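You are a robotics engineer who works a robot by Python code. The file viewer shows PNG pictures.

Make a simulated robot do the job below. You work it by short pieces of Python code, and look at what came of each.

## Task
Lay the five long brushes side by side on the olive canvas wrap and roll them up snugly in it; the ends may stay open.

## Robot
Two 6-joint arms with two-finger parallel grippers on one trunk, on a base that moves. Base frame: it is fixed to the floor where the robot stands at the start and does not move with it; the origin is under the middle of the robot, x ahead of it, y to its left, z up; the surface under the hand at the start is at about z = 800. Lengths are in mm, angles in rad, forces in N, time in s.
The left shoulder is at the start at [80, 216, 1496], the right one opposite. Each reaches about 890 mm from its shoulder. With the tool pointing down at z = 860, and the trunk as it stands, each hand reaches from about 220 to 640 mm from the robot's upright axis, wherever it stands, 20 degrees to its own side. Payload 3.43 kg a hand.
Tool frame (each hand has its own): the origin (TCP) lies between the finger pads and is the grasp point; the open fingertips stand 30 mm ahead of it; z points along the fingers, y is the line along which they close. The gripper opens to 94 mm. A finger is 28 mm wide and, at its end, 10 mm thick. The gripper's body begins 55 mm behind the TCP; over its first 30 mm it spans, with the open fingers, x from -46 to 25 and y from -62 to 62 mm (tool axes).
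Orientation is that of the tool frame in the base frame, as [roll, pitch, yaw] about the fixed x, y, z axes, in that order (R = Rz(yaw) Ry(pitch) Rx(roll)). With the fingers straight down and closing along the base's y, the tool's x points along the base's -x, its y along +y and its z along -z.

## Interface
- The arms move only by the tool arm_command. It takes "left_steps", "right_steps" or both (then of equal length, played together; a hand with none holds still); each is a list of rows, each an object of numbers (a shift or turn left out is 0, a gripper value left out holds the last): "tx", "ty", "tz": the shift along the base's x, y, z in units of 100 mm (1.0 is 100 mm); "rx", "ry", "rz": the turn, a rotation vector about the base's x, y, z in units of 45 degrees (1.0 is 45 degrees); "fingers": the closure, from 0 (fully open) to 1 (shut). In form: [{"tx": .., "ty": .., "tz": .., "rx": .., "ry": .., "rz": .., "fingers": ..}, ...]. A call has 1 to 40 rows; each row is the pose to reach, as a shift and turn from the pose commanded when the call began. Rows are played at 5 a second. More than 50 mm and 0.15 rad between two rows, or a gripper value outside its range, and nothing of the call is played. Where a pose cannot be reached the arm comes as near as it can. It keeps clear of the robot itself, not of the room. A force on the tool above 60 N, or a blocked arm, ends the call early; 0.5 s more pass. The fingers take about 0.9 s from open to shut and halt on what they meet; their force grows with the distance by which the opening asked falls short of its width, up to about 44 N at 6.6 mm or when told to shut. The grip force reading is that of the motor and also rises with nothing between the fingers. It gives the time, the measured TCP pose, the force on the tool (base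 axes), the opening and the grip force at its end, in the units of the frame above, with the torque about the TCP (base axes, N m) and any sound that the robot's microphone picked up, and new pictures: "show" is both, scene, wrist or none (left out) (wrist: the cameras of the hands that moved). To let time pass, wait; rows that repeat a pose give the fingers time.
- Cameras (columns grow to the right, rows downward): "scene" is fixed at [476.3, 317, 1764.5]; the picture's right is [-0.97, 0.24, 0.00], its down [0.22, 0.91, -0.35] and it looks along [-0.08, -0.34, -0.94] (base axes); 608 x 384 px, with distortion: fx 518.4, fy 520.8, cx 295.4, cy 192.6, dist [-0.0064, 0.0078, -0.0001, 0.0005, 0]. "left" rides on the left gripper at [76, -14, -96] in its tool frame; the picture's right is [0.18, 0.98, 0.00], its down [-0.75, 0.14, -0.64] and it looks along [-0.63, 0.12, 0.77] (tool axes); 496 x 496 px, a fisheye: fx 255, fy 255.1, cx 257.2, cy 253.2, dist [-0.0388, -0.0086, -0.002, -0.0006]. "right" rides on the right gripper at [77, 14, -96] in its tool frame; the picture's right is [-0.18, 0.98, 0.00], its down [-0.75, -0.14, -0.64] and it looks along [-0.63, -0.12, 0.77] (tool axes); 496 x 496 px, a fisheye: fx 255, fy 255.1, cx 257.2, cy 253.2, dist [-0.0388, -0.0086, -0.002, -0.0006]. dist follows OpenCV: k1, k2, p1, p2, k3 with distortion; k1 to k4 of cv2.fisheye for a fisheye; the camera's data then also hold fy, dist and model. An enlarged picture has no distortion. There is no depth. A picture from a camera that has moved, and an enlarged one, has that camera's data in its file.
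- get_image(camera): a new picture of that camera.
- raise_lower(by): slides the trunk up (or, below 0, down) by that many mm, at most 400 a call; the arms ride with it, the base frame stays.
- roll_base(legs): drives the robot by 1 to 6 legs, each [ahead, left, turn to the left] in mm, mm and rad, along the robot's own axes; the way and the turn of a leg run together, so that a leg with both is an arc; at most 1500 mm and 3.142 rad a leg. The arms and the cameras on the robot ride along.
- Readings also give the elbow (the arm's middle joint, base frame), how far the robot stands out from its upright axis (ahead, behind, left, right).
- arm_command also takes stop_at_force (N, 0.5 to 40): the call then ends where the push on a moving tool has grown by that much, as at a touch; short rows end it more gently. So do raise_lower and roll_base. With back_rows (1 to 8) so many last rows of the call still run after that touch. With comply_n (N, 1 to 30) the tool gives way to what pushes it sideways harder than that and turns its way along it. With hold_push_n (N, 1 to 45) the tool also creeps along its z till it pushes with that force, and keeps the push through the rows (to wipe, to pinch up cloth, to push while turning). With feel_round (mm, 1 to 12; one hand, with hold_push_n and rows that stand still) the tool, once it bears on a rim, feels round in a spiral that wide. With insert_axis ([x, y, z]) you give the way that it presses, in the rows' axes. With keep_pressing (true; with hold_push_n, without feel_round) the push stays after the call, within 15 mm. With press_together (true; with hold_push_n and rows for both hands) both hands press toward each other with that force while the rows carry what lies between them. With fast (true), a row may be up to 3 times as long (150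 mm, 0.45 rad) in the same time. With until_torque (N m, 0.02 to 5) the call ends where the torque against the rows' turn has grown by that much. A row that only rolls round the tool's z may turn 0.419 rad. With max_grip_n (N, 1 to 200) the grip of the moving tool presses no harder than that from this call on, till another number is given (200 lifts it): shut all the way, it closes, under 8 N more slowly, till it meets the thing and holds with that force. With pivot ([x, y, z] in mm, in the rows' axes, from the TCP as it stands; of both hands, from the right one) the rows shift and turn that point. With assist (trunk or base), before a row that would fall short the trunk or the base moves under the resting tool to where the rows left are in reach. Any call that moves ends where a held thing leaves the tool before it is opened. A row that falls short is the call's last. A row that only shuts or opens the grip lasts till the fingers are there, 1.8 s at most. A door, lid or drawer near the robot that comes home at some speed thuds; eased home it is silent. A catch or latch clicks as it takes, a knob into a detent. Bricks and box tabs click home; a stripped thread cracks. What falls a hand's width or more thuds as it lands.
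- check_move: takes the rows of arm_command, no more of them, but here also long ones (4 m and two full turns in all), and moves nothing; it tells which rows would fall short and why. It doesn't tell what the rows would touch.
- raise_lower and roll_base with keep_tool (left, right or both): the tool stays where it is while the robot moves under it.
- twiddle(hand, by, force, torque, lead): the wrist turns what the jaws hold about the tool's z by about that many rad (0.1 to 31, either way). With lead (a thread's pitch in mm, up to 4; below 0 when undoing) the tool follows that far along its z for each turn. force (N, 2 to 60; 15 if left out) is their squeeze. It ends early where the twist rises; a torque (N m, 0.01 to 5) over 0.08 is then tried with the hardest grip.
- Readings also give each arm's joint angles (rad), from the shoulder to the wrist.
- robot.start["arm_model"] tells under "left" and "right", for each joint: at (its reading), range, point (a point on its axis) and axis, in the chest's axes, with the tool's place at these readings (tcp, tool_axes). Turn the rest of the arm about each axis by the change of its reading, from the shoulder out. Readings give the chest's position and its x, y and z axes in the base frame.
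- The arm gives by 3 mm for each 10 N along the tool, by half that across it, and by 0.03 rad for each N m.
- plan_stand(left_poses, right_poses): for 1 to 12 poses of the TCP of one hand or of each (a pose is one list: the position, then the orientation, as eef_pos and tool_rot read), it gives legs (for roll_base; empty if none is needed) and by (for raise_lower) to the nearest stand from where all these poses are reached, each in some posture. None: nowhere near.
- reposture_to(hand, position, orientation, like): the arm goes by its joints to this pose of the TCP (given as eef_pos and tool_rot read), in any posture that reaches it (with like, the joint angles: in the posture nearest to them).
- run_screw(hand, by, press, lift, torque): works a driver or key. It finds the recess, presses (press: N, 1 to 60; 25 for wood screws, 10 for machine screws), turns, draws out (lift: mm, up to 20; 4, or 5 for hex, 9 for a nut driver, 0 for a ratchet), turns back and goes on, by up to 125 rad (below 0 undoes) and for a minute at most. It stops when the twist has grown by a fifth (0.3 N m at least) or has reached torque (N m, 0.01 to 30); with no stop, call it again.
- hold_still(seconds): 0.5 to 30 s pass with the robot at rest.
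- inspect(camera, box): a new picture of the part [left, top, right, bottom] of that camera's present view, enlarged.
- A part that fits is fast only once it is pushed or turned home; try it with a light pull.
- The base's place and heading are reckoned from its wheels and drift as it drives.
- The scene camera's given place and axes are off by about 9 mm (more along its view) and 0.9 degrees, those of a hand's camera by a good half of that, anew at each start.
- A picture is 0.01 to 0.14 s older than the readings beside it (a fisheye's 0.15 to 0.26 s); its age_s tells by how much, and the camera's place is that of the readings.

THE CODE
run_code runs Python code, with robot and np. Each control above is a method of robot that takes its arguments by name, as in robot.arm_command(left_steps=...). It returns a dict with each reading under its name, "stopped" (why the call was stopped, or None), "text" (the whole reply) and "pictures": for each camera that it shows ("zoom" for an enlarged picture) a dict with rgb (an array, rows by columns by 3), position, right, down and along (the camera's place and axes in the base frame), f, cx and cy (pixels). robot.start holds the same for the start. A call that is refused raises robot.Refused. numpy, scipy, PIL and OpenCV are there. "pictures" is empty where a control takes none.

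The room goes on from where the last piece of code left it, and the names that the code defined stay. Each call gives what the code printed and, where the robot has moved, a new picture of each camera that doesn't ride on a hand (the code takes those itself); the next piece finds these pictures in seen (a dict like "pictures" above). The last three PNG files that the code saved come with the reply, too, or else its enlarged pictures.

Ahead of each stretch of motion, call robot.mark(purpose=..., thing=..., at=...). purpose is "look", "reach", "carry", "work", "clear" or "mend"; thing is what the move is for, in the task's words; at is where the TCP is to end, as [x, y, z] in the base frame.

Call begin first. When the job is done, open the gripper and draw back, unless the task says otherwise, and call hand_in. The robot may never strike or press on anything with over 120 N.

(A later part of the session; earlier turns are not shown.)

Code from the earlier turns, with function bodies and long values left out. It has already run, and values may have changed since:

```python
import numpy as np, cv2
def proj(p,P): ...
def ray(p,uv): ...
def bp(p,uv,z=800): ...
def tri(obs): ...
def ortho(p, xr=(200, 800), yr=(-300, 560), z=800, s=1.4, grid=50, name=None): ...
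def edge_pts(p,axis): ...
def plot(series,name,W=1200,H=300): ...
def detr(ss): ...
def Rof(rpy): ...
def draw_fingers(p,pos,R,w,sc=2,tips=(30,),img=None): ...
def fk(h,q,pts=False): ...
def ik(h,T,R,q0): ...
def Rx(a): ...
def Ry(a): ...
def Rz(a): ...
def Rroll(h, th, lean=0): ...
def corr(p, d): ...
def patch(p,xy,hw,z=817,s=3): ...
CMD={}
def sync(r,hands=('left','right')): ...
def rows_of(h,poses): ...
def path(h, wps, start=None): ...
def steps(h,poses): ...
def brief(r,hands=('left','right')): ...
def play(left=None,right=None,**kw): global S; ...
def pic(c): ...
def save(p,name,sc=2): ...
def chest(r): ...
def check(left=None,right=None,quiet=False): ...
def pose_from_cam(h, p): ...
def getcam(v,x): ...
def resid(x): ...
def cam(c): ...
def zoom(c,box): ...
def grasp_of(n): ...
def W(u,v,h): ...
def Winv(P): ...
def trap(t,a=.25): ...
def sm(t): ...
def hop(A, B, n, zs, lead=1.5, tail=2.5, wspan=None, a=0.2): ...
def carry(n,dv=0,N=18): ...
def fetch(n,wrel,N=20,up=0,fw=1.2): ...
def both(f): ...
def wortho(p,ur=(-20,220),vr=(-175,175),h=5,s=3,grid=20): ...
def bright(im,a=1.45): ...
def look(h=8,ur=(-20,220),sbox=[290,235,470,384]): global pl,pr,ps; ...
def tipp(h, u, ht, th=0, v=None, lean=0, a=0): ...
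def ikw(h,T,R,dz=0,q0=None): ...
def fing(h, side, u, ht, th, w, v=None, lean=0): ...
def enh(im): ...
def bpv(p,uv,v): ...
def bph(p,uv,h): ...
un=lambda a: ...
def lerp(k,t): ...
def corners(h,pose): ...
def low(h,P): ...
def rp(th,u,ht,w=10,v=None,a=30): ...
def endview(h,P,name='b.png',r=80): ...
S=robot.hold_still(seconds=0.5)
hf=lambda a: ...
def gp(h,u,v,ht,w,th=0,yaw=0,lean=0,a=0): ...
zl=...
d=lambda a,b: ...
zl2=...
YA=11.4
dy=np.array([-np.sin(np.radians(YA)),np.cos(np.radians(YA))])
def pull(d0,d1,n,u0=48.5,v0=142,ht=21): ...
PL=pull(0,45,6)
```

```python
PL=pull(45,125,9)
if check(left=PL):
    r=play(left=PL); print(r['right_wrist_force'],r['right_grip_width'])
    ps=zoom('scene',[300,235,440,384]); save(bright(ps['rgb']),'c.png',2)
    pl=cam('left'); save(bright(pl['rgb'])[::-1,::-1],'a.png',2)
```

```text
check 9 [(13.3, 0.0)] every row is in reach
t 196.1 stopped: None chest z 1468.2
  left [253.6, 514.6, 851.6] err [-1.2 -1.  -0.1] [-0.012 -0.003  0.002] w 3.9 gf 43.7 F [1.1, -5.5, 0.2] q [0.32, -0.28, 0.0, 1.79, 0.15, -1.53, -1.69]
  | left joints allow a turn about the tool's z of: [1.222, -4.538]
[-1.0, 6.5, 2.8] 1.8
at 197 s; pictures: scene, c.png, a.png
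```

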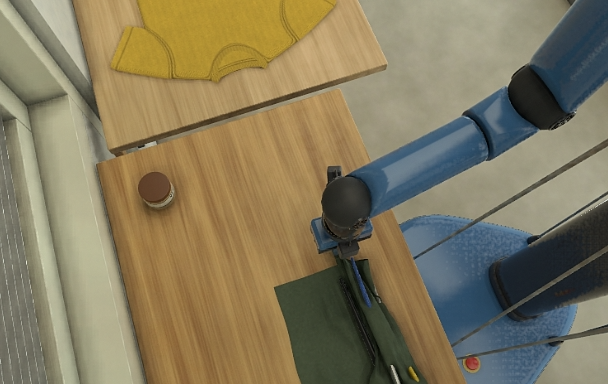

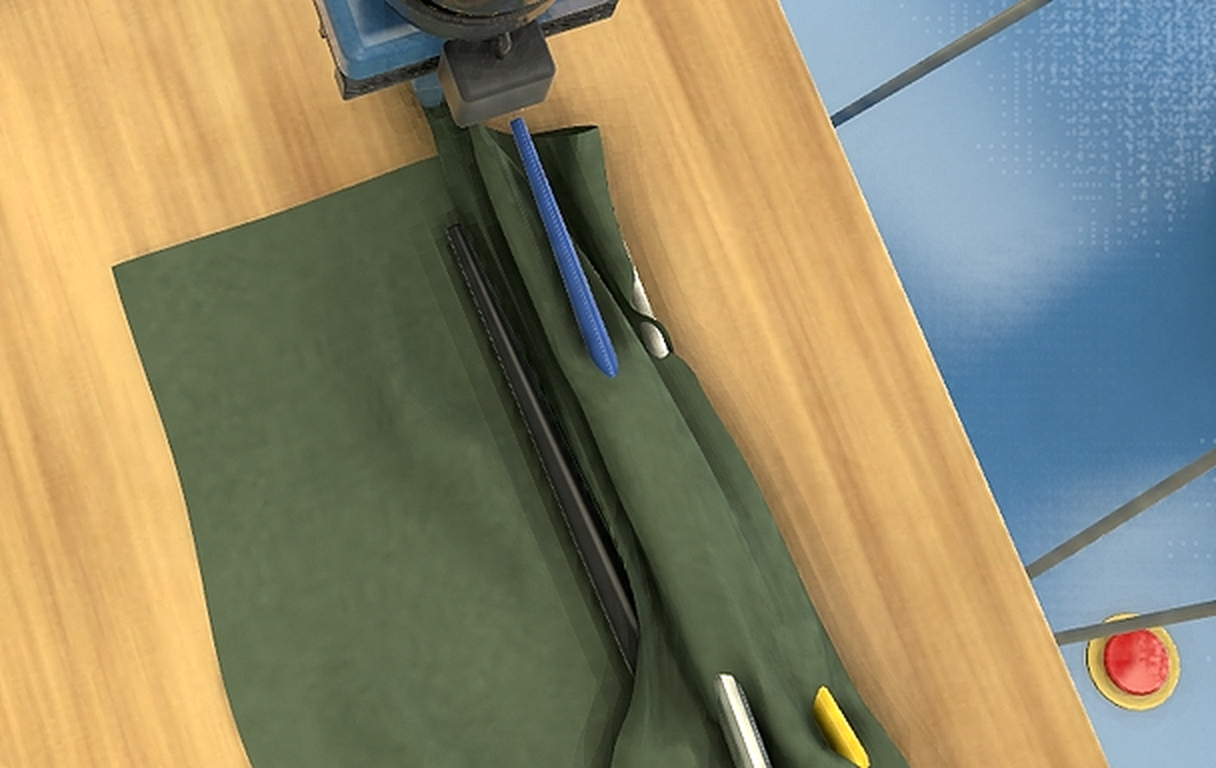

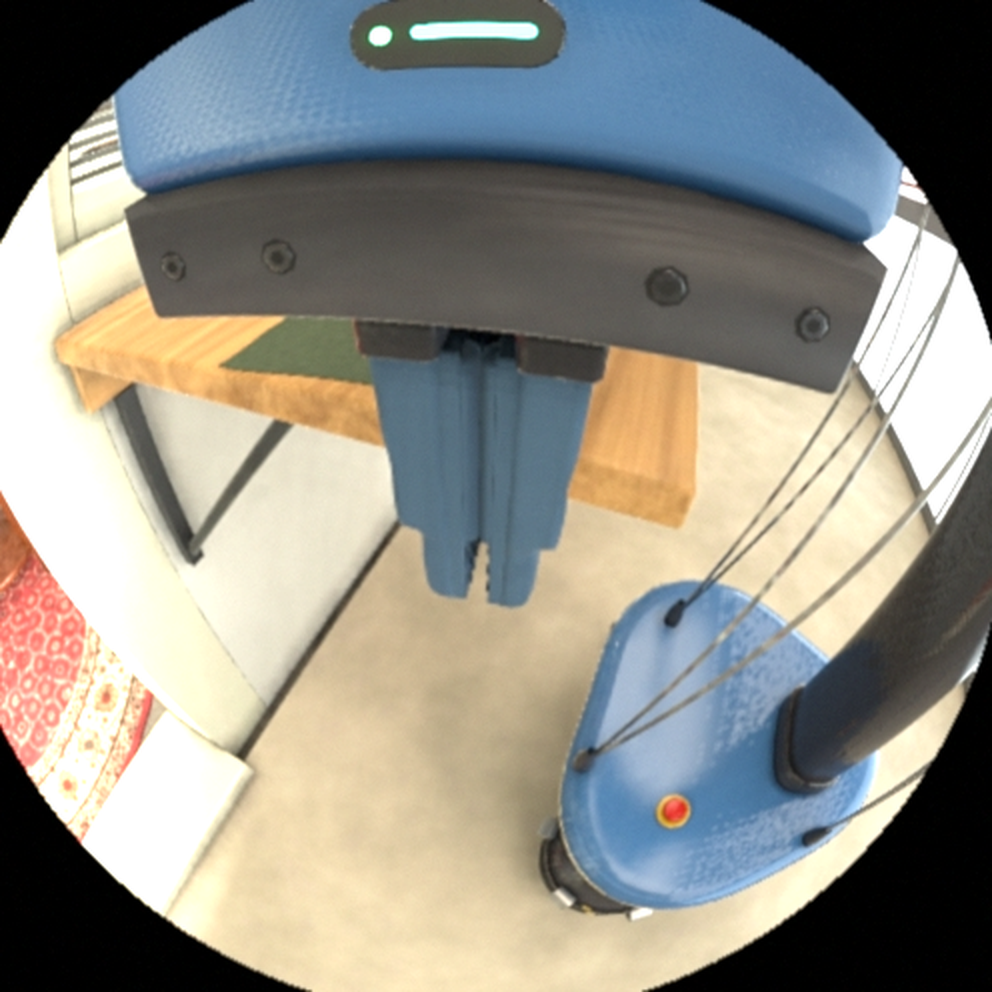

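```python
import inspect as _i
print(CMD)
ps=cam('scene'); pl=cam('left'); pr=cam('right')
from PIL import Image
Image.fromarray(ps['rgb']).resize((1216,768),Image.LANCZOS).save('a.png')
Image.fromarray(pl['rgb']).resize((992,992),Image.LANCZOS).save('b.png')
Image.fromarray(pr['rgb']).resize((992,992),Image.LANCZOS).save('c.png')
print(S['text'])
```

```text
{'left': [array([254.76163492, 515.59264938, 851.70804206]), array([[-0.26796698,  0.96269175,  0.0376603 ],
       [ 0.9533229 ,  0.27060045, -0.1339808 ],
       [-0.1391731 , -0.        , -0.99026807]]), np.float64(0.0)], 'right': [array([362.42153247,  97.81516048, 835.48172481]), array([[ 0.07493305, -0.99718513, -0.00261672],
       [-0.99657768, -0.07497873,  0.03480126],
       [-0.0348995 ,  0.        , -0.99939083]]), 0]}
time_s: 196.1
left_eef_pos: [253.6, 514.6, 851.6]
left_tool_rot: [-3.141, 0.152, 1.847]
left_wrist_force: [1.1, -5.5, 0.2]
left_ft_torque: [-0.26, -0.04, -0.04]
left_grip_width: 3.9
left_grip_force: 43.7
left_joint angles: [0.316, -0.283, 0.0, 1.792, 0.15, -1.529, -1.691]
left_elbow: [-44.9, 425.8, 1091.4]
right_eef_pos: [361.2, 99.8, 835.5]
right_tool_rot: [-3.14, 0.039, -1.5]
right_wrist_force: [-1.0, 6.5, 2.8]
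right_ft_torque: [0.1, 0.06, 0.02]
right_grip_width: 1.8
right_grip_force: 44.0
right_joint angles: [-0.15, -0.079, 0.0, 1.567, 0.04, -1.48, -1.421]
right_elbow: [55.0, 23.6, 1086.5]
left joints allow a turn about the tool's z of: [1.222, -4.538]
trunk travel left (down, up): [-779.0, 61.0]
robot x, y, heading: [-48.9, 229.6, 0.067]
stands out: [447.0, 373.0, 378.0, 360.0]
chest position: [-48.7, 229.8, 1468.2]
chest axes: [[0.9972, 0.0754, 0.0001], [-0.0754, 0.9972, -0.0001], [-0.0001, 0.0001, 1.0]]
at 200 s; pictures: a.png, b.png, c.png
```

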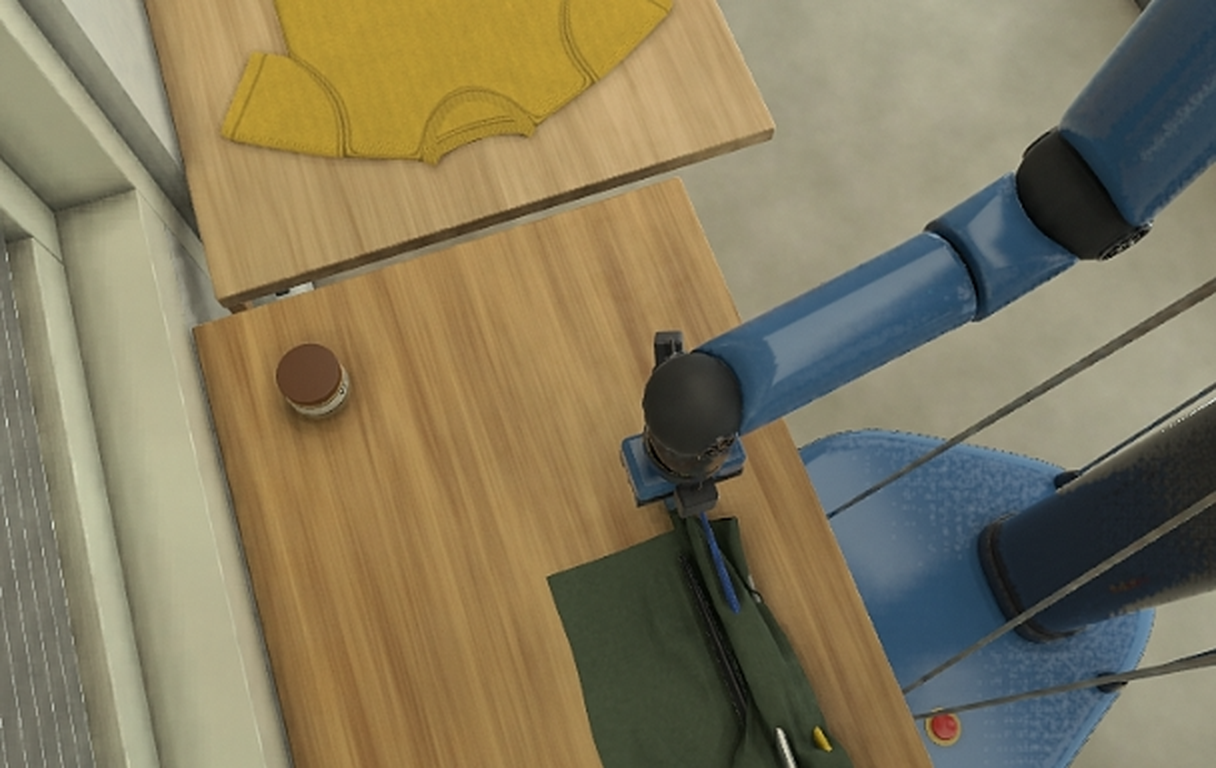

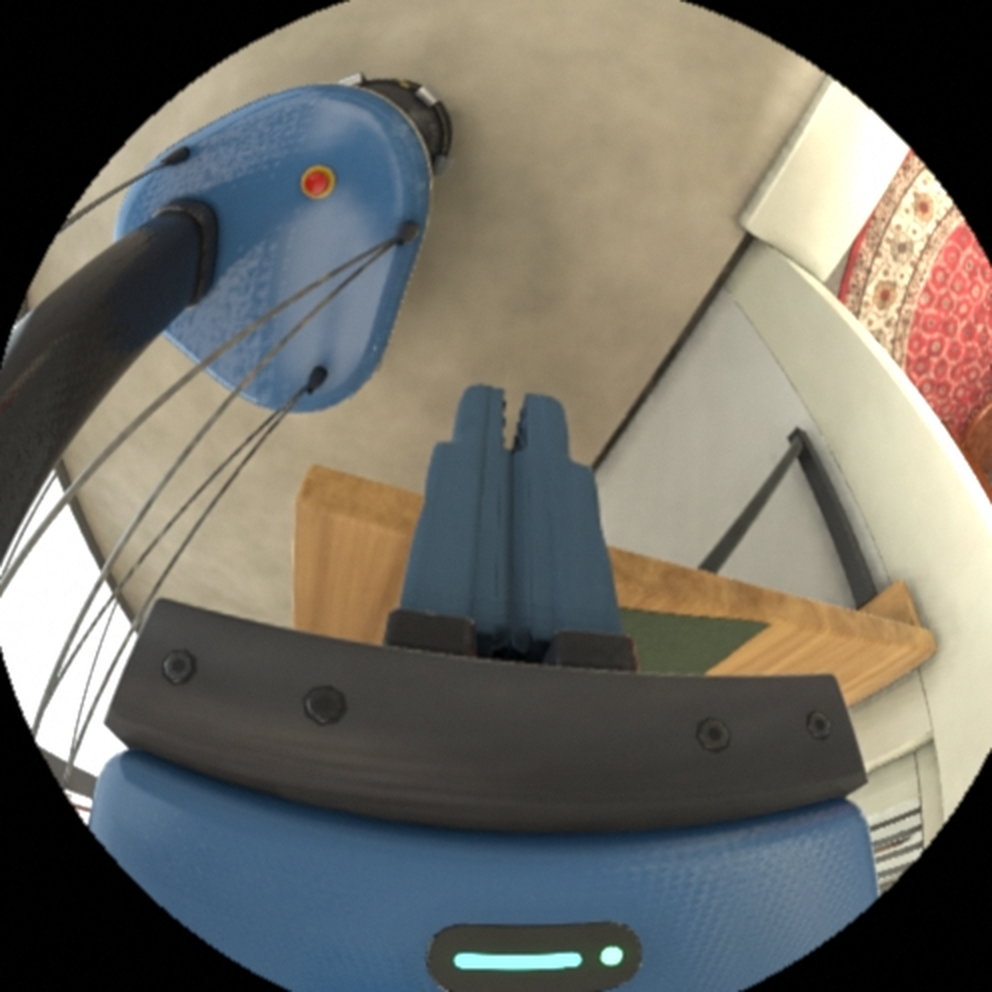

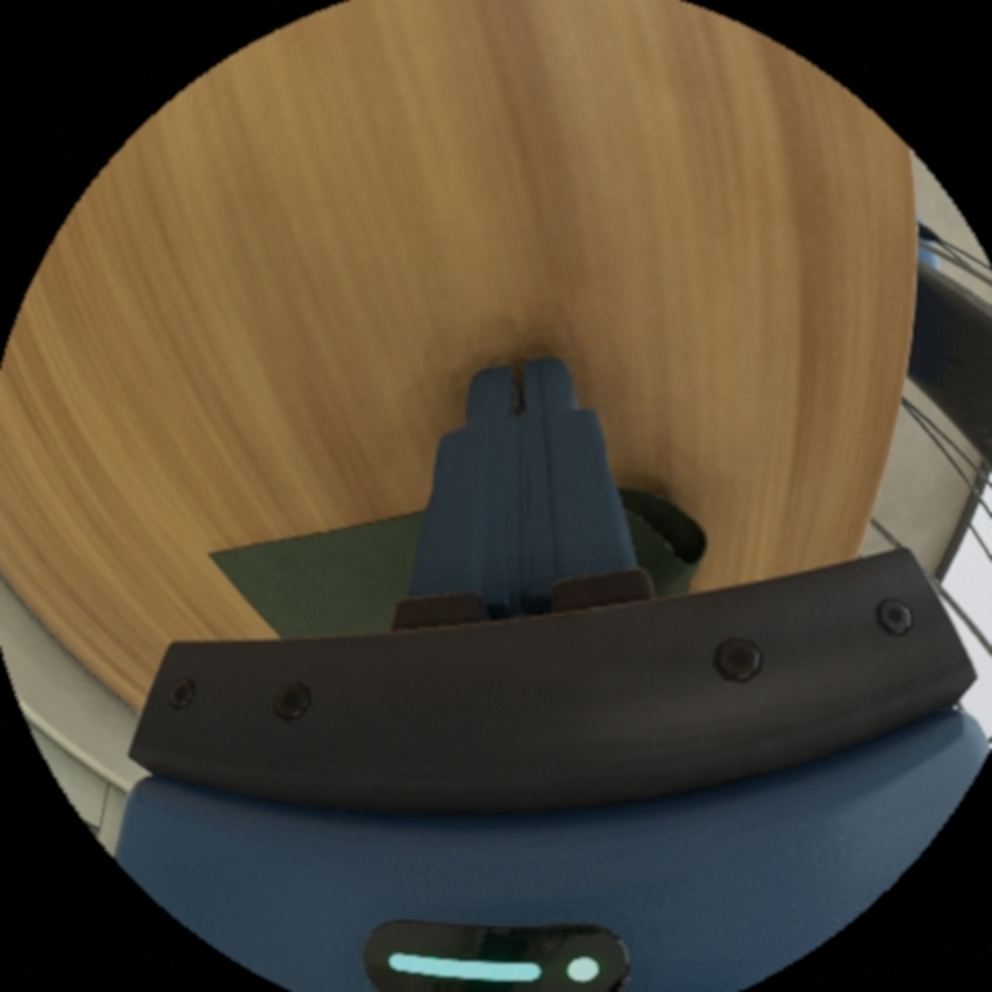

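```python
z=zoom('scene',[310,244,450,384])
Image.fromarray(bright(z['rgb'])).resize((1000,1000),Image.LANCZOS).save('a.png')
im=wortho(z,ur=(-20,280),vr=(-175,175),h=10,s=3,grid=20)
print(type(im))
(im if isinstance(im,Image.Image) else Image.fromarray(im)).save('b.png')
```

```text
<class 'numpy.ndarray'>
at 200 s; pictures: a.png, b.png
```

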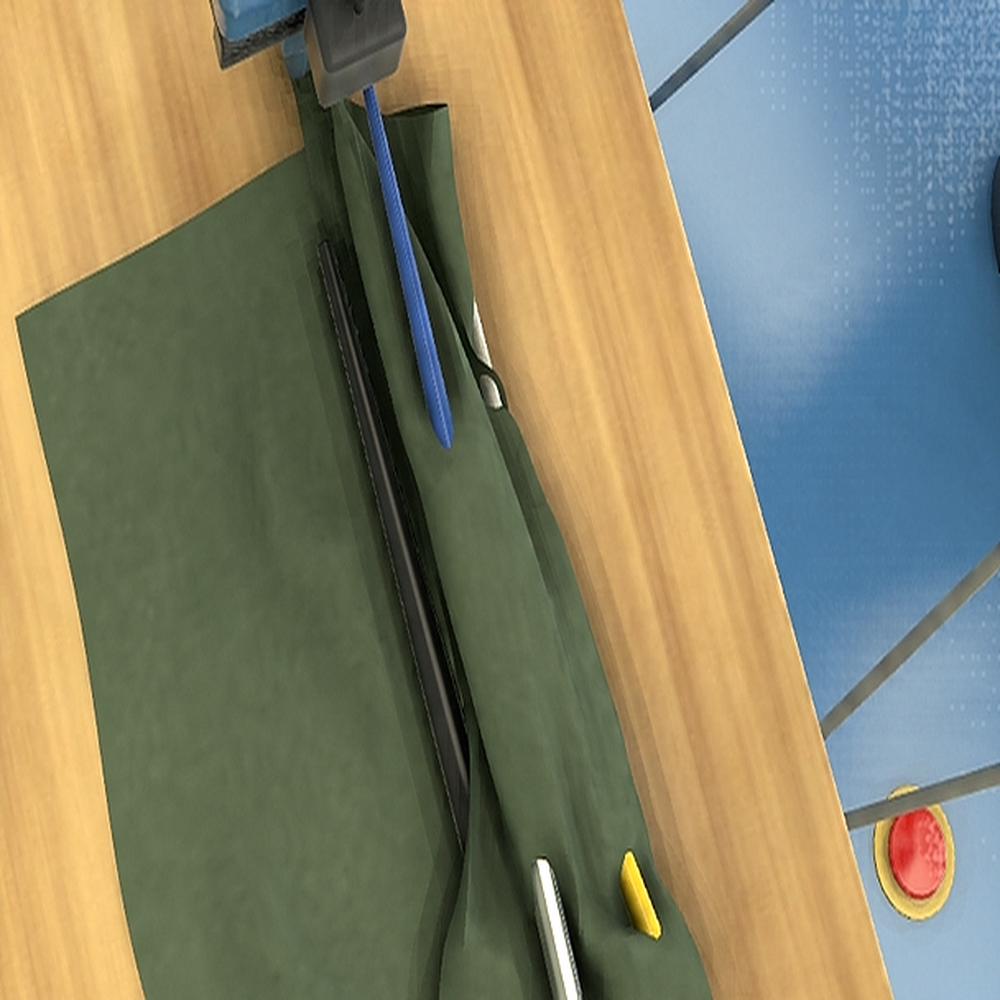

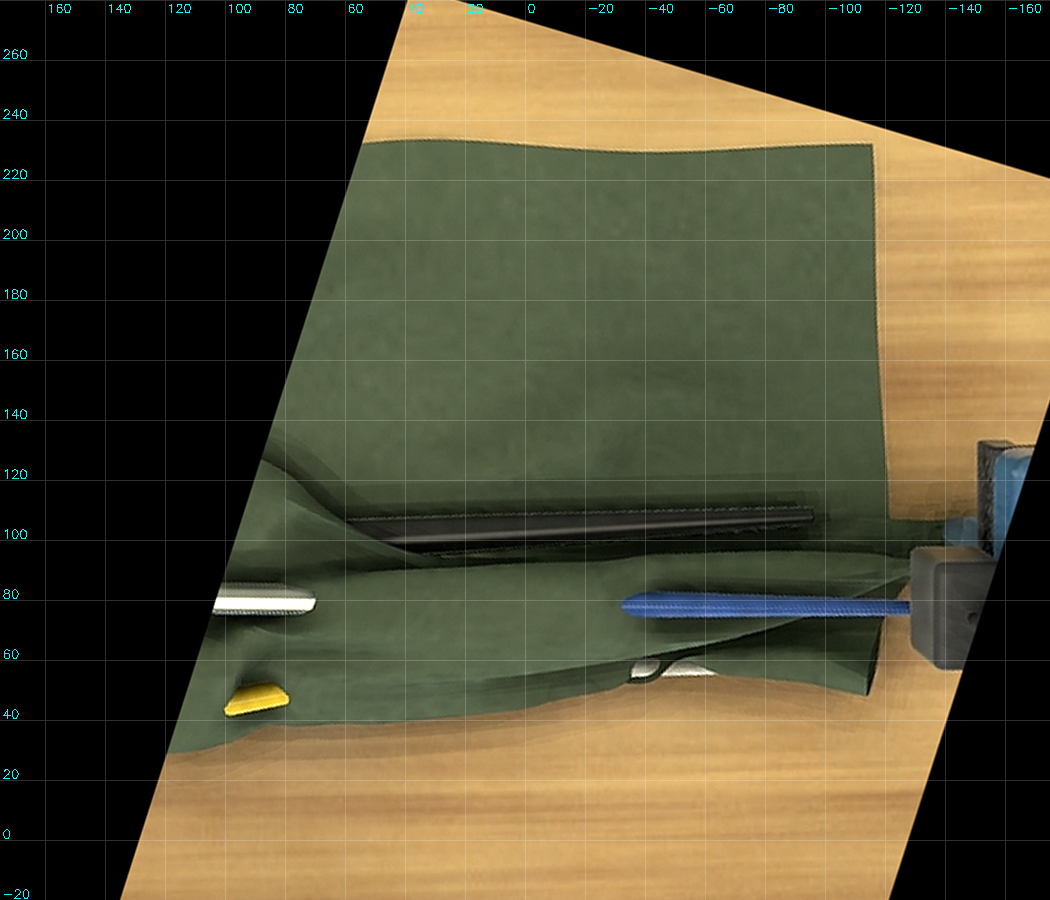

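```python
rows=pull(125,175,8)
print(rows[-1][0])
if check(left=rows):
    robot.mark(purpose='mend',thing='yellow brush',at=[float(x) for x in rows[-1][0]])
    r=play(left=rows,stop_at_force=12)
z=zoom('scene',[310,244,450,384])
Image.fromarray(bright(z['rgb'])).resize((1000,1000),Image.LANCZOS).save('a.png')
```

```text
[241.23161263 563.7272367  851.70804206]
check 8 [(9.2, 0.0)] every row is in reach
t 203.0 stopped: None chest z 1468.2
  left [239.8, 561.6, 851.4] err [-1.4 -2.1 -0.3] [-0.011 -0.     0.004] w 3.9 gf 44.3 F [2.2, -7.9, -0.1] q [0.5, -0.26, 0.0, 1.77, 0.14, -1.56, -1.88]
  | left joints allow a turn about the tool's z of: [1.047, -4.887]
at 203 s; pictures: scene, a.png
```

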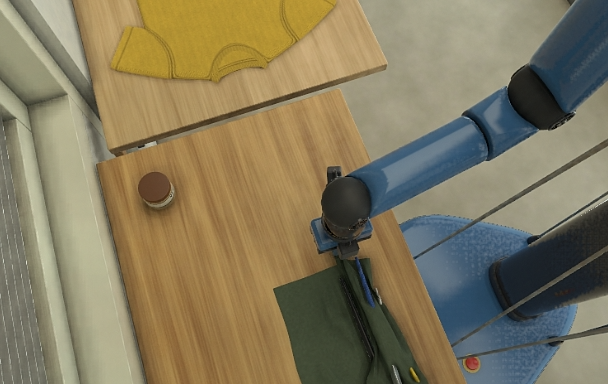

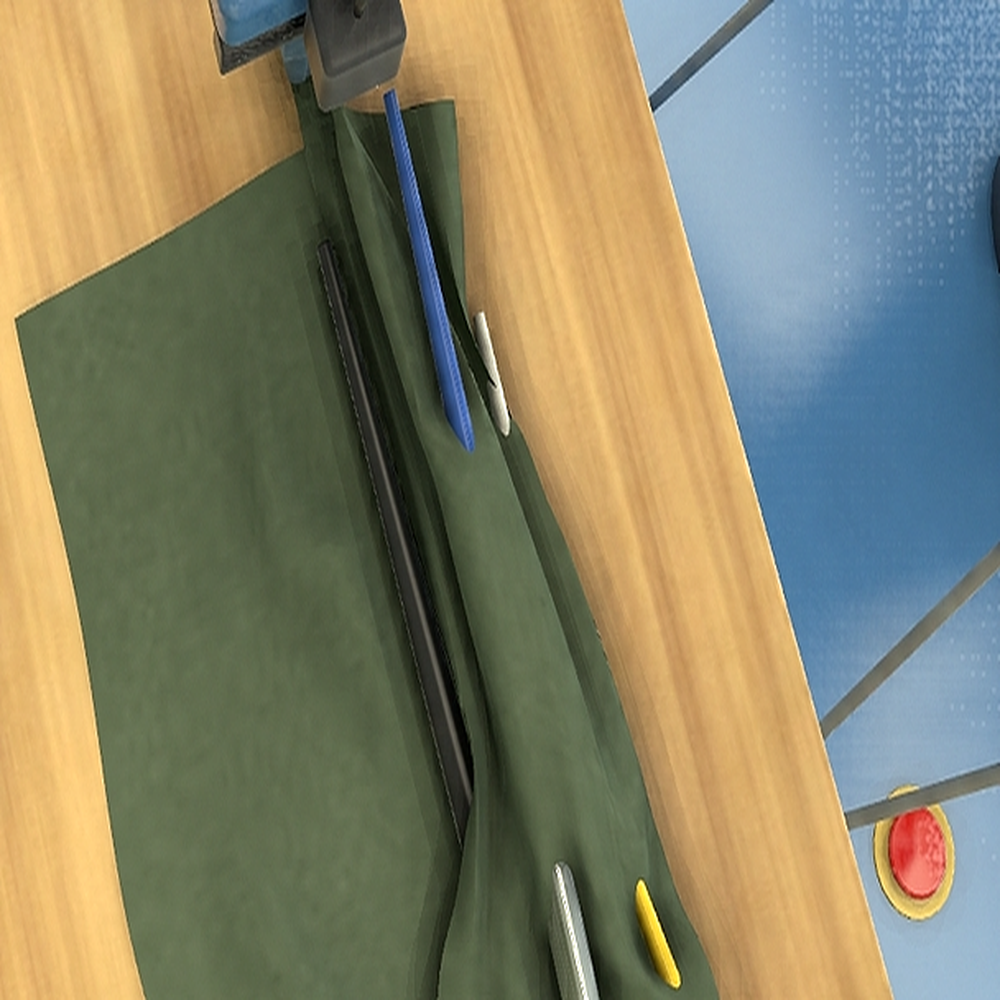

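```python
rows=pull(175,235,9)
print(rows[-1][0])
if check(left=rows):
    robot.mark(purpose='mend',thing='yellow brush',at=[float(x) for x in rows[-1][0]])
    r=play(left=rows,stop_at_force=10)
z=zoom('scene',[310,244,450,384])
Image.fromarray(bright(z['rgb'])).resize((1000,1000),Image.LANCZOS).save('a.png')
pl=cam('left')
Image.fromarray(pl['rgb']).resize((992,992),Image.LANCZOS).save('b.png')
```

```text
[224.99558587 621.48874149 851.70804206]
check 9 [(10.0, 0.0)] every row is in reach
t 207.9 stopped: None chest z 1468.2
  left [223.1, 623.2, 850.6] err [-1.9  1.7 -1.1] [-0.004  0.002  0.004] w 3.9 gf 44.1 F [0.8, -2.4, 0.7] q [0.71, -0.19, 0.0, 1.71, 0.12, -1.6, -2.08]
  | left joints allow a turn about the tool's z of: [0.873, -5.061]
at 209 s; pictures: scene, a.png, b.png
```

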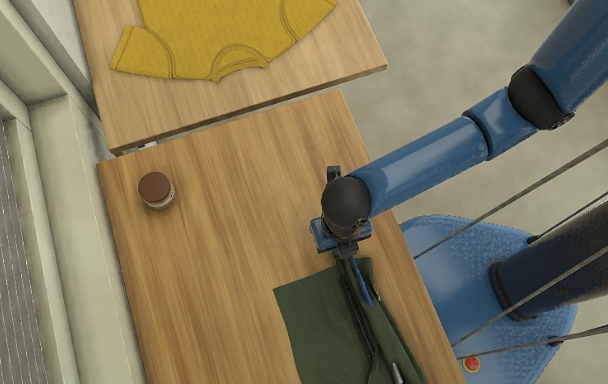

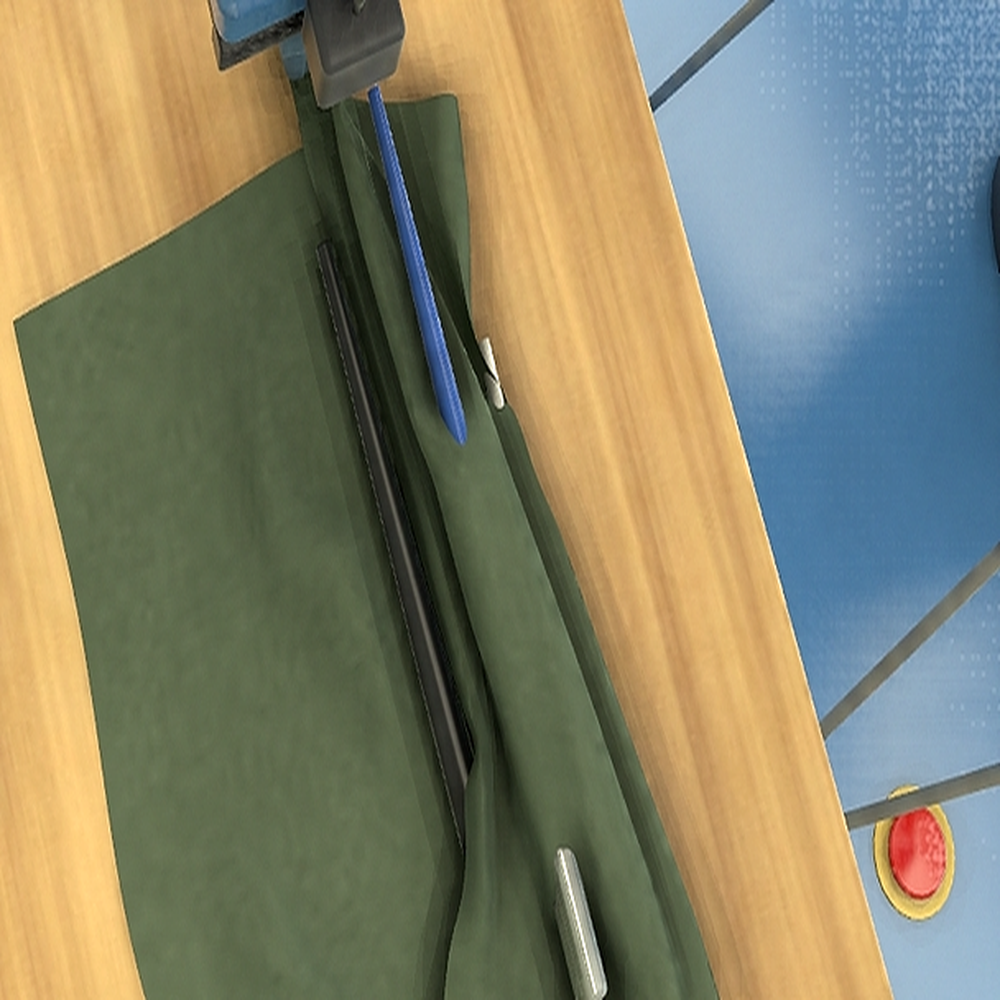

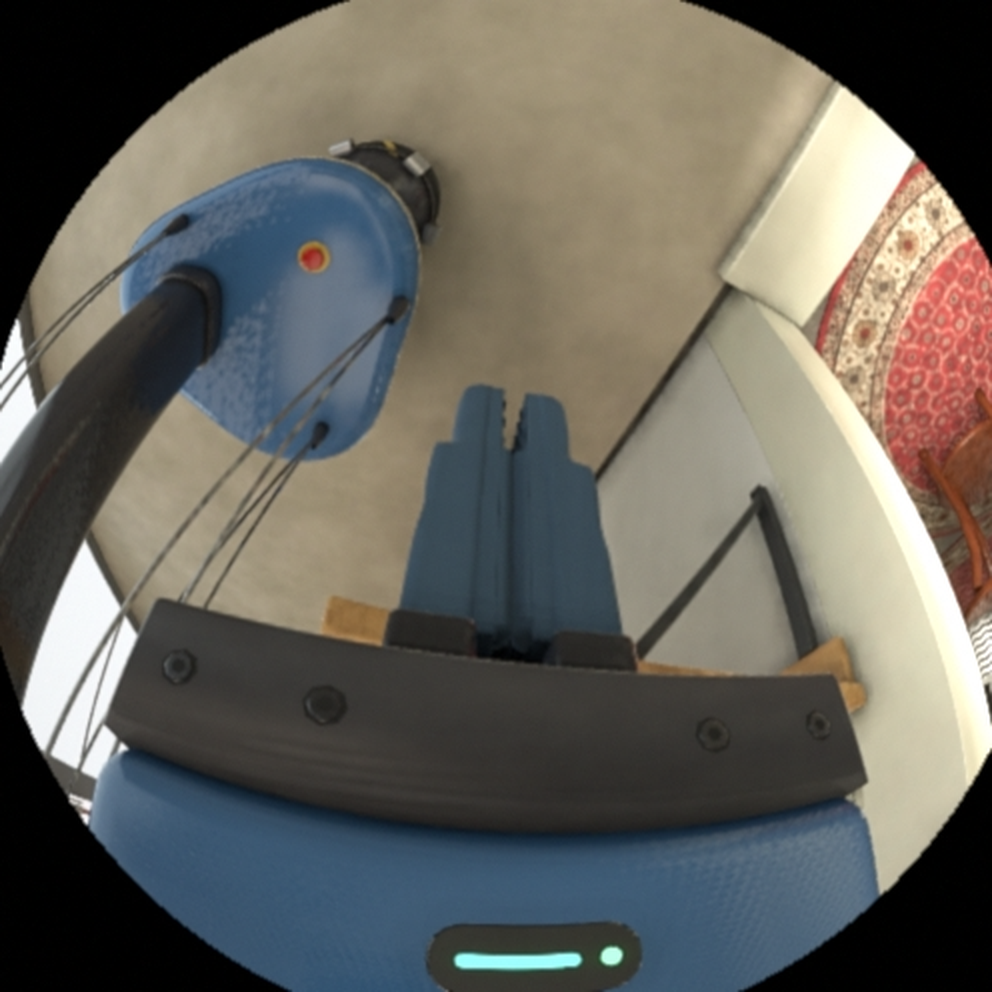

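```python
rows=pull(235,290,8)
print(rows[-1][0])
if check(left=rows):
    robot.mark(purpose='mend',thing='yellow brush',at=[float(x) for x in rows[-1][0]])
    r=play(left=rows,stop_at_force=10)
print(S['right_wrist_force'],S['left_ft_torque'])
z=zoom('scene',[310,244,450,384])
Image.fromarray(bright(z['rgb'])).resize((1000,1000),Image.LANCZOS).save('a.png')
pl=cam('left')
Image.fromarray(pl['rgb']).resize((992,992),Image.LANCZOS).save('b.png')
```

```text
[210.11256134 674.43678754 851.70804206]
check 8 [(10.1, 0.0)] every row is in reach
t 212.5 stopped: None chest z 1468.2
  left [208.7, 675.4, 850.4] err [-1.4  1.  -1.3] [-0.002  0.002  0.005] w 3.9 gf 43.9 F [-0.1, -0.2, -0.2] q [0.86, -0.1, 0.0, 1.64, 0.11, -1.62, -2.23]
  | left joints allow a turn about the tool's z of: [0.698, -5.236]
[0.4, 0.1, -0.1] [0.01, 0.0, 0.02]
at 213 s; pictures: scene, a.png, b.png
```

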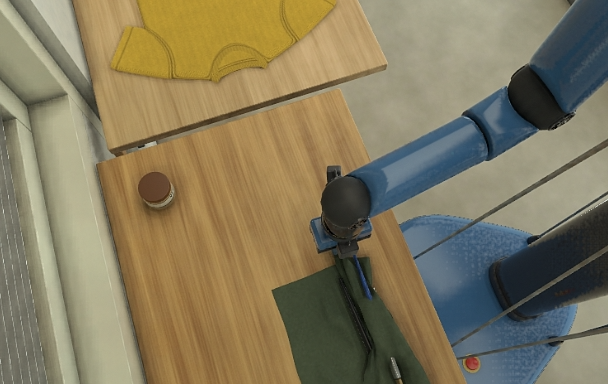

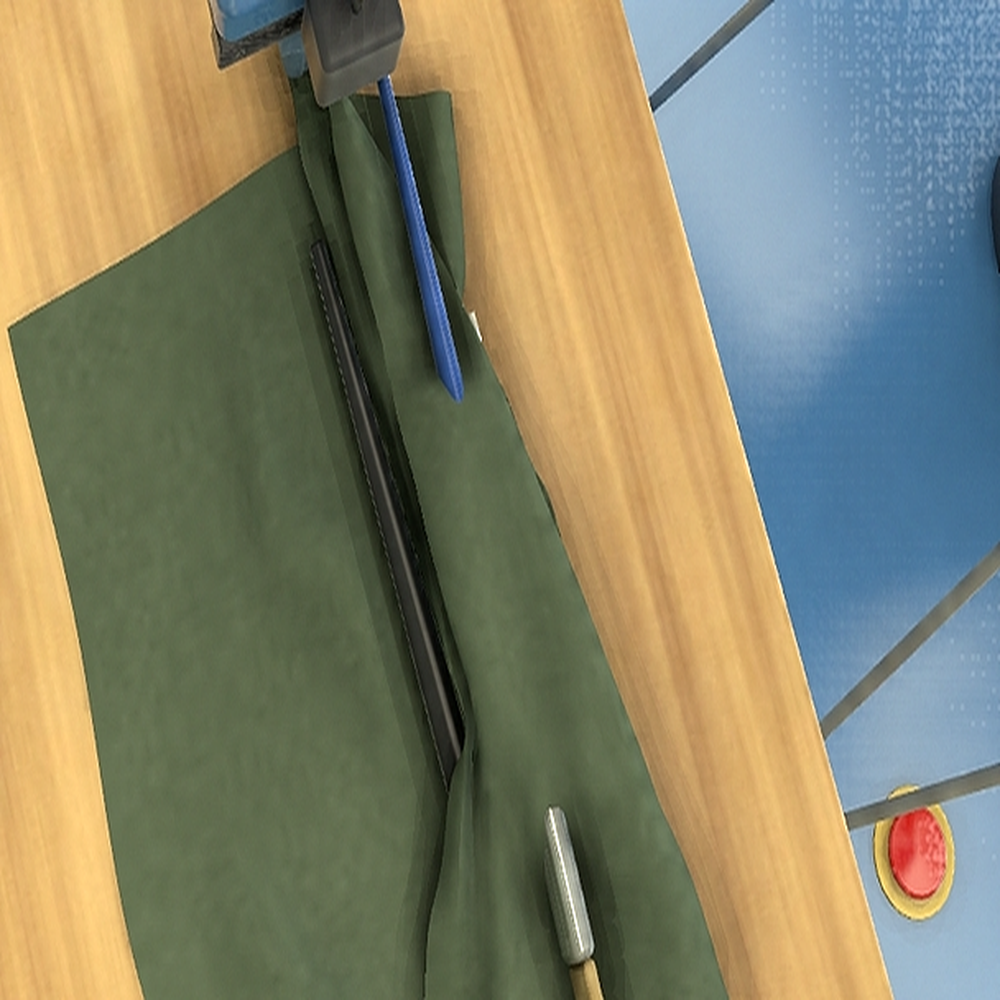

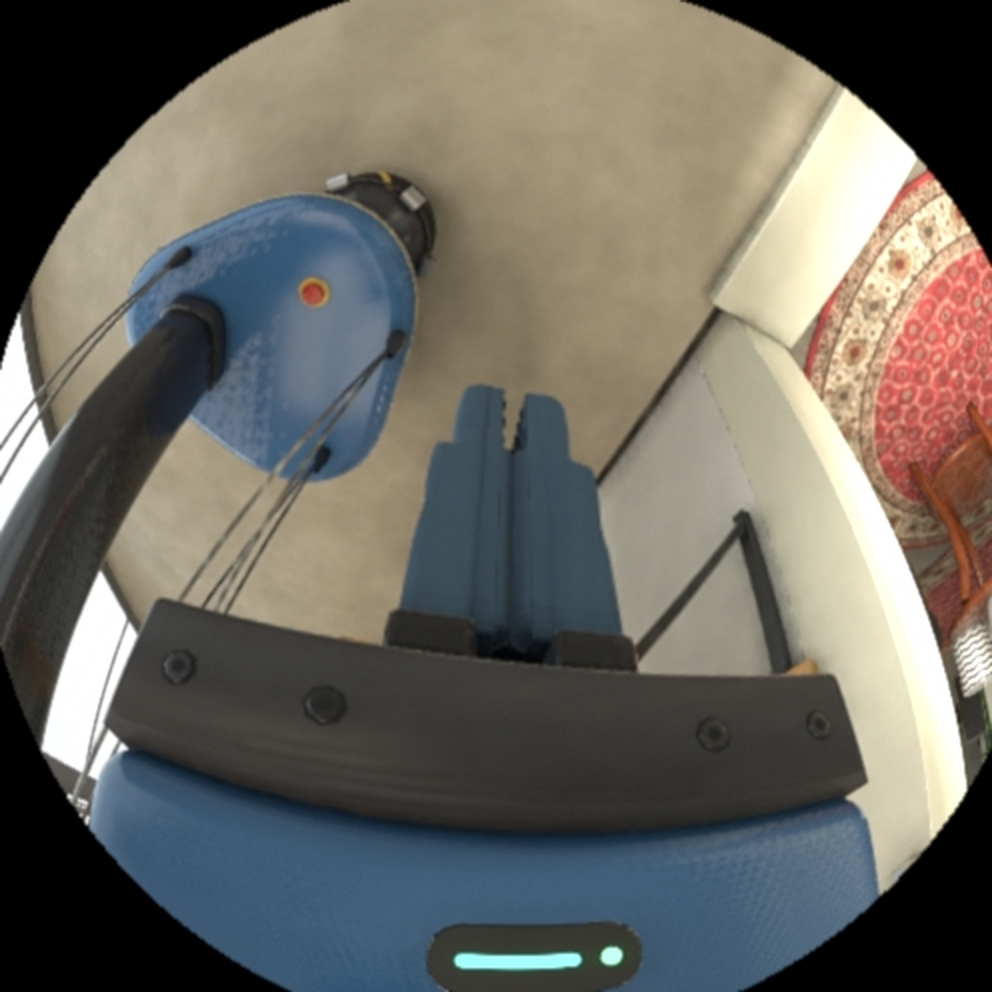

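```python
import itertools
A=tuple(CMD['left'])
print(Winv(A[0]))
u0,v0=48.5+290*dy[0],142+290*dy[1]
def bez(P,t):
    P=[np.array(p,float) for p in P]
    while len(P)>1: P=[(1-t)*a+t*b for a,b in zip(P[:-1],P[1:])]
    return P[0]
ctrl=[(u0,v0,21,YA),(u0+5,v0+5,120,YA),(110,380,135,4),(180,240,110,0),(180,175,75,0)]
rows=[]
n=15
for i in range(1,n+1):
    t=i/n; s=0.5*t+0.5*(3*t*t-2*t**3)
    u,v,h,y=bez(ctrl,s)
    rows.append(gp('left',u,v,h,0,yaw=y,lean=8))
rows.append(rows[-1])
if check(left=rows):
    robot.mark(purpose='mend',thing='yellow brush',at=[float(x) for x in rows[-1][0]])
    r=play(left=rows)
z=zoom('scene',[280,244,420,384])
Image.fromarray(bright(z['rgb'])).resize((1000,1000),Image.LANCZOS).save('a.png')
pl=cam('left')
Image.fromarray(bright(pl['rgb'])).resize((992,992),Image.LANCZOS).save('b.png')
Image.fromarray(wortho(pl,ur=(-20,300),vr=(0,260),h=8,s=3,grid=20)).save('c.png')
```

```text
[ -9.64588626 430.37146201  50.70804206]
check 16 [(35.9, 0.025)] every row is in reach
t 217.3 stopped: None chest z 1468.2
  left [414.5, 440.0, 905.9] err [-3.6  1.8  0.2] [ 0.003 -0.     0.01 ] w 3.9 gf 43.8 F [1.2, -0.4, -0.1] q [-0.03, 0.12, 0.0, 1.56, 0.14, -1.66, -1.52]
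  | left joints allow a turn about the tool's z of: [1.396, -4.538]
at 218 s; pictures: scene, a.png, b.png, c.png
```

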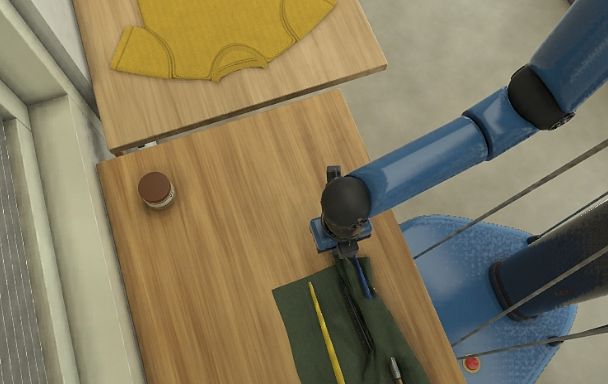

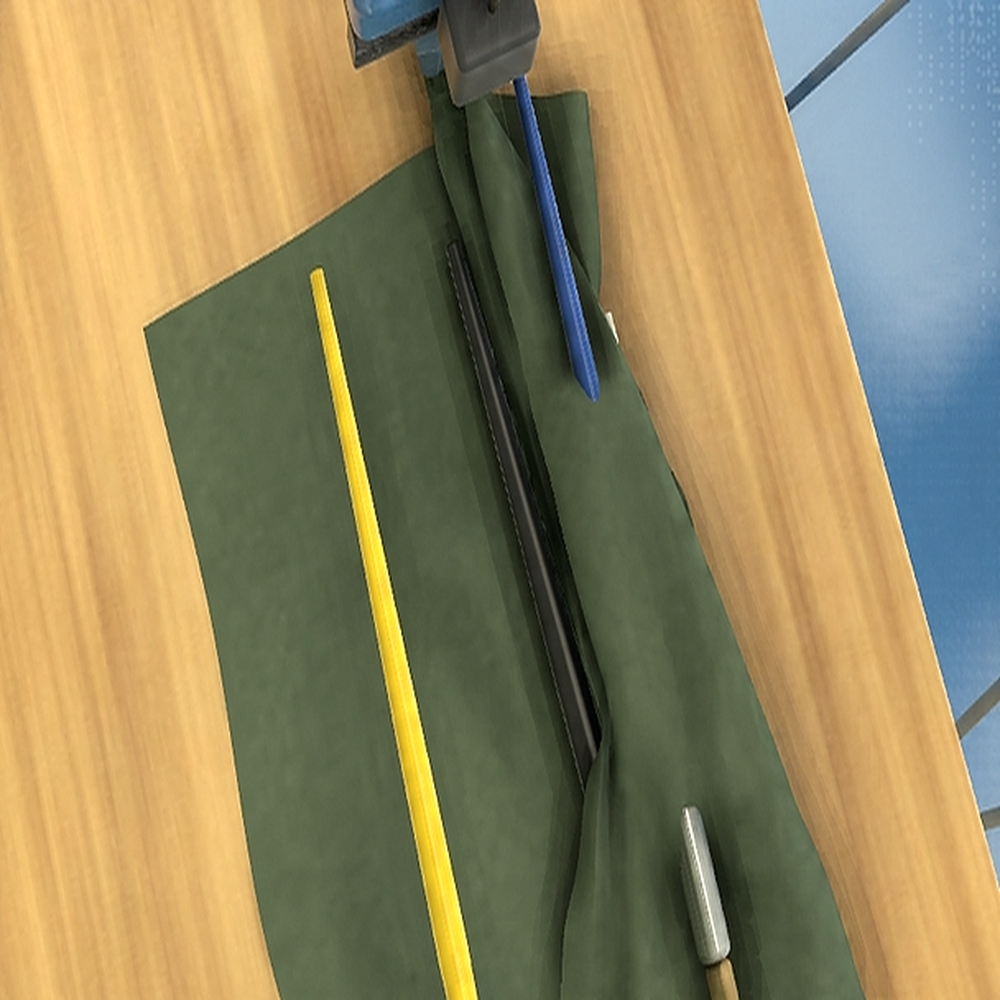

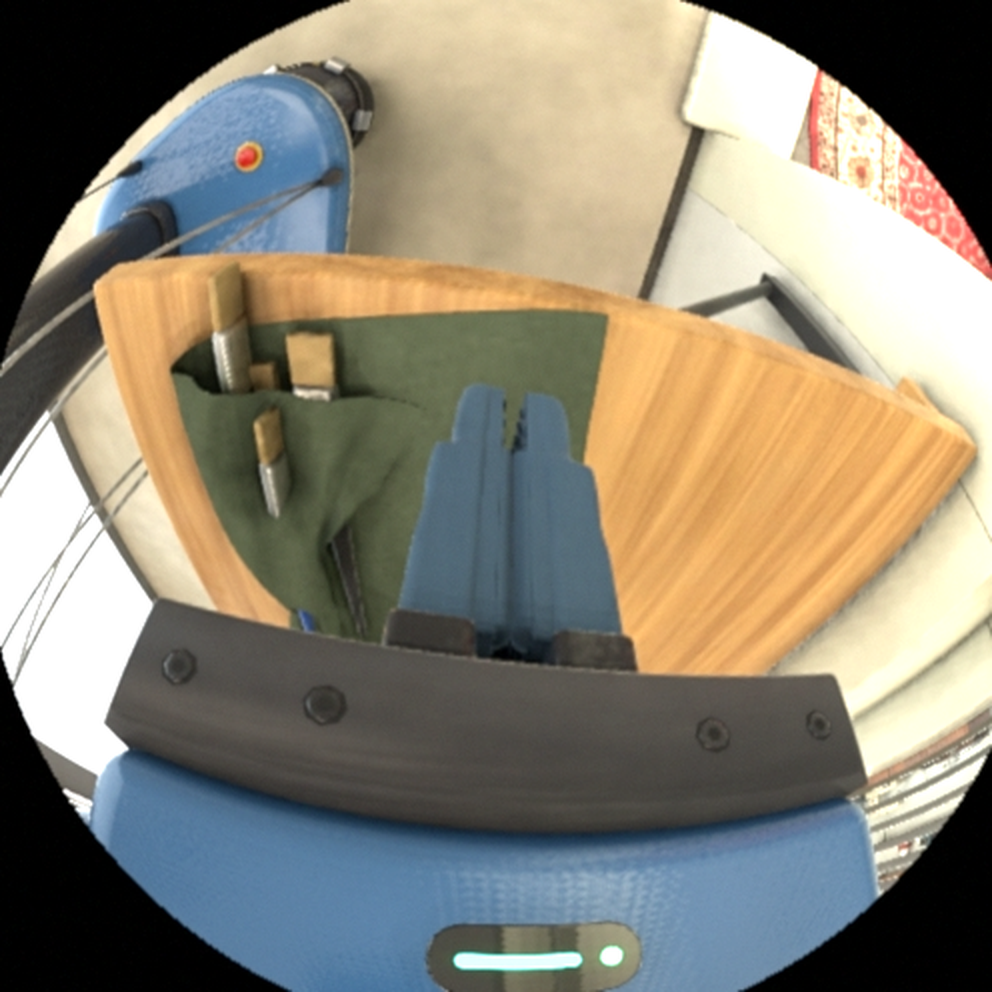

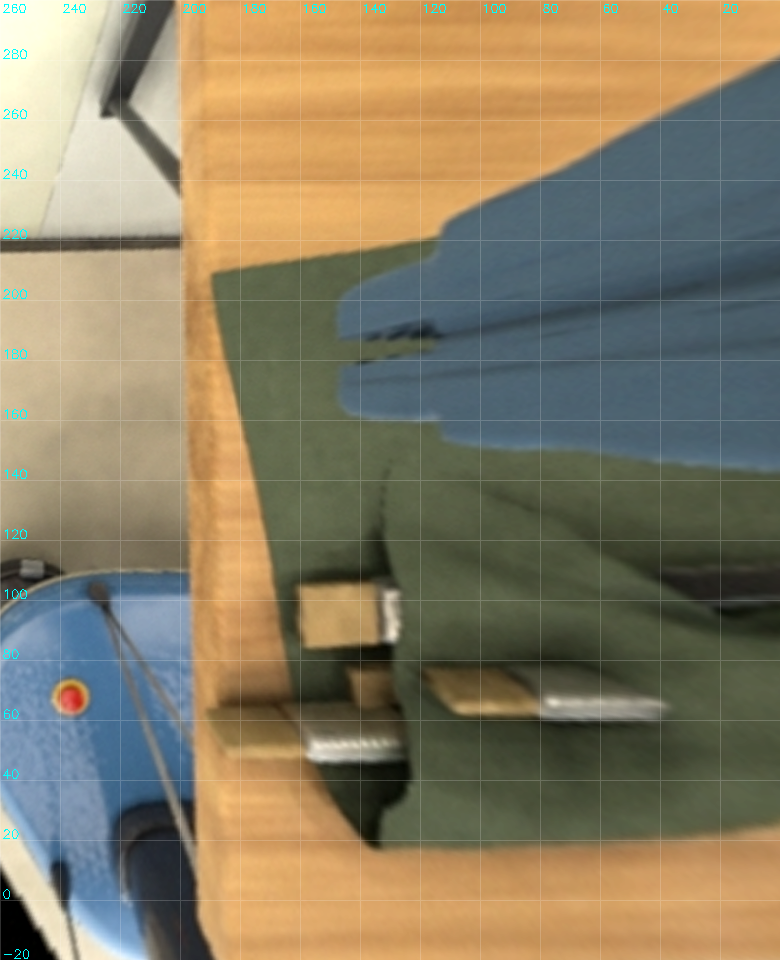

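```python
p1=cam('left')
zw1=zoom('left',[85,120,205,270])
A=tuple(CMD['left'])
B=gp('left',158,157,9.5,0,yaw=3,lean=8)
rows=[]
for s in [0.15,0.42,0.7,0.9,1,1]:
    u,v,h,y=bez([(180,175,75,0),(160,158,50,3),(158,157,9.5,3)],s)
    rows.append(gp('left',u,v,h,0,yaw=y,lean=8))
if check(left=rows):
    robot.mark(purpose='mend',thing='yellow brush',at=[float(x) for x in rows[-1][0]])
    r=play(left=rows)
z=zoom('scene',[280,244,420,384])
Image.fromarray(bright(z['rgb'])).resize((1000,1000),Image.LANCZOS).save('a.png')
p2=cam('left')
Image.fromarray(bright(p2['rgb'])).resize((992,992),Image.LANCZOS).save('b.png')
Image.fromarray(bright(zw1['rgb'])).save('c.png'); print(zw1['rgb'].shape)
```

```text
check 6 [(20.2, 0.02)] every row is in reach
t 219.1 stopped: None chest z 1468.2
  left [396.9, 419.1, 839.2] err [-0.4  0.6 -1. ] [-0.001 -0.002  0.004] w 3.9 gf 44.0 F [0.3, 0.7, 0.8] q [-0.08, 0.08, 0.0, 1.4, 0.14, -1.45, -1.45]
  | left joints allow a turn about the tool's z of: [1.571, -4.363]
(496, 496, 3)
at 219 s; pictures: scene, a.png, b.png, c.png
```

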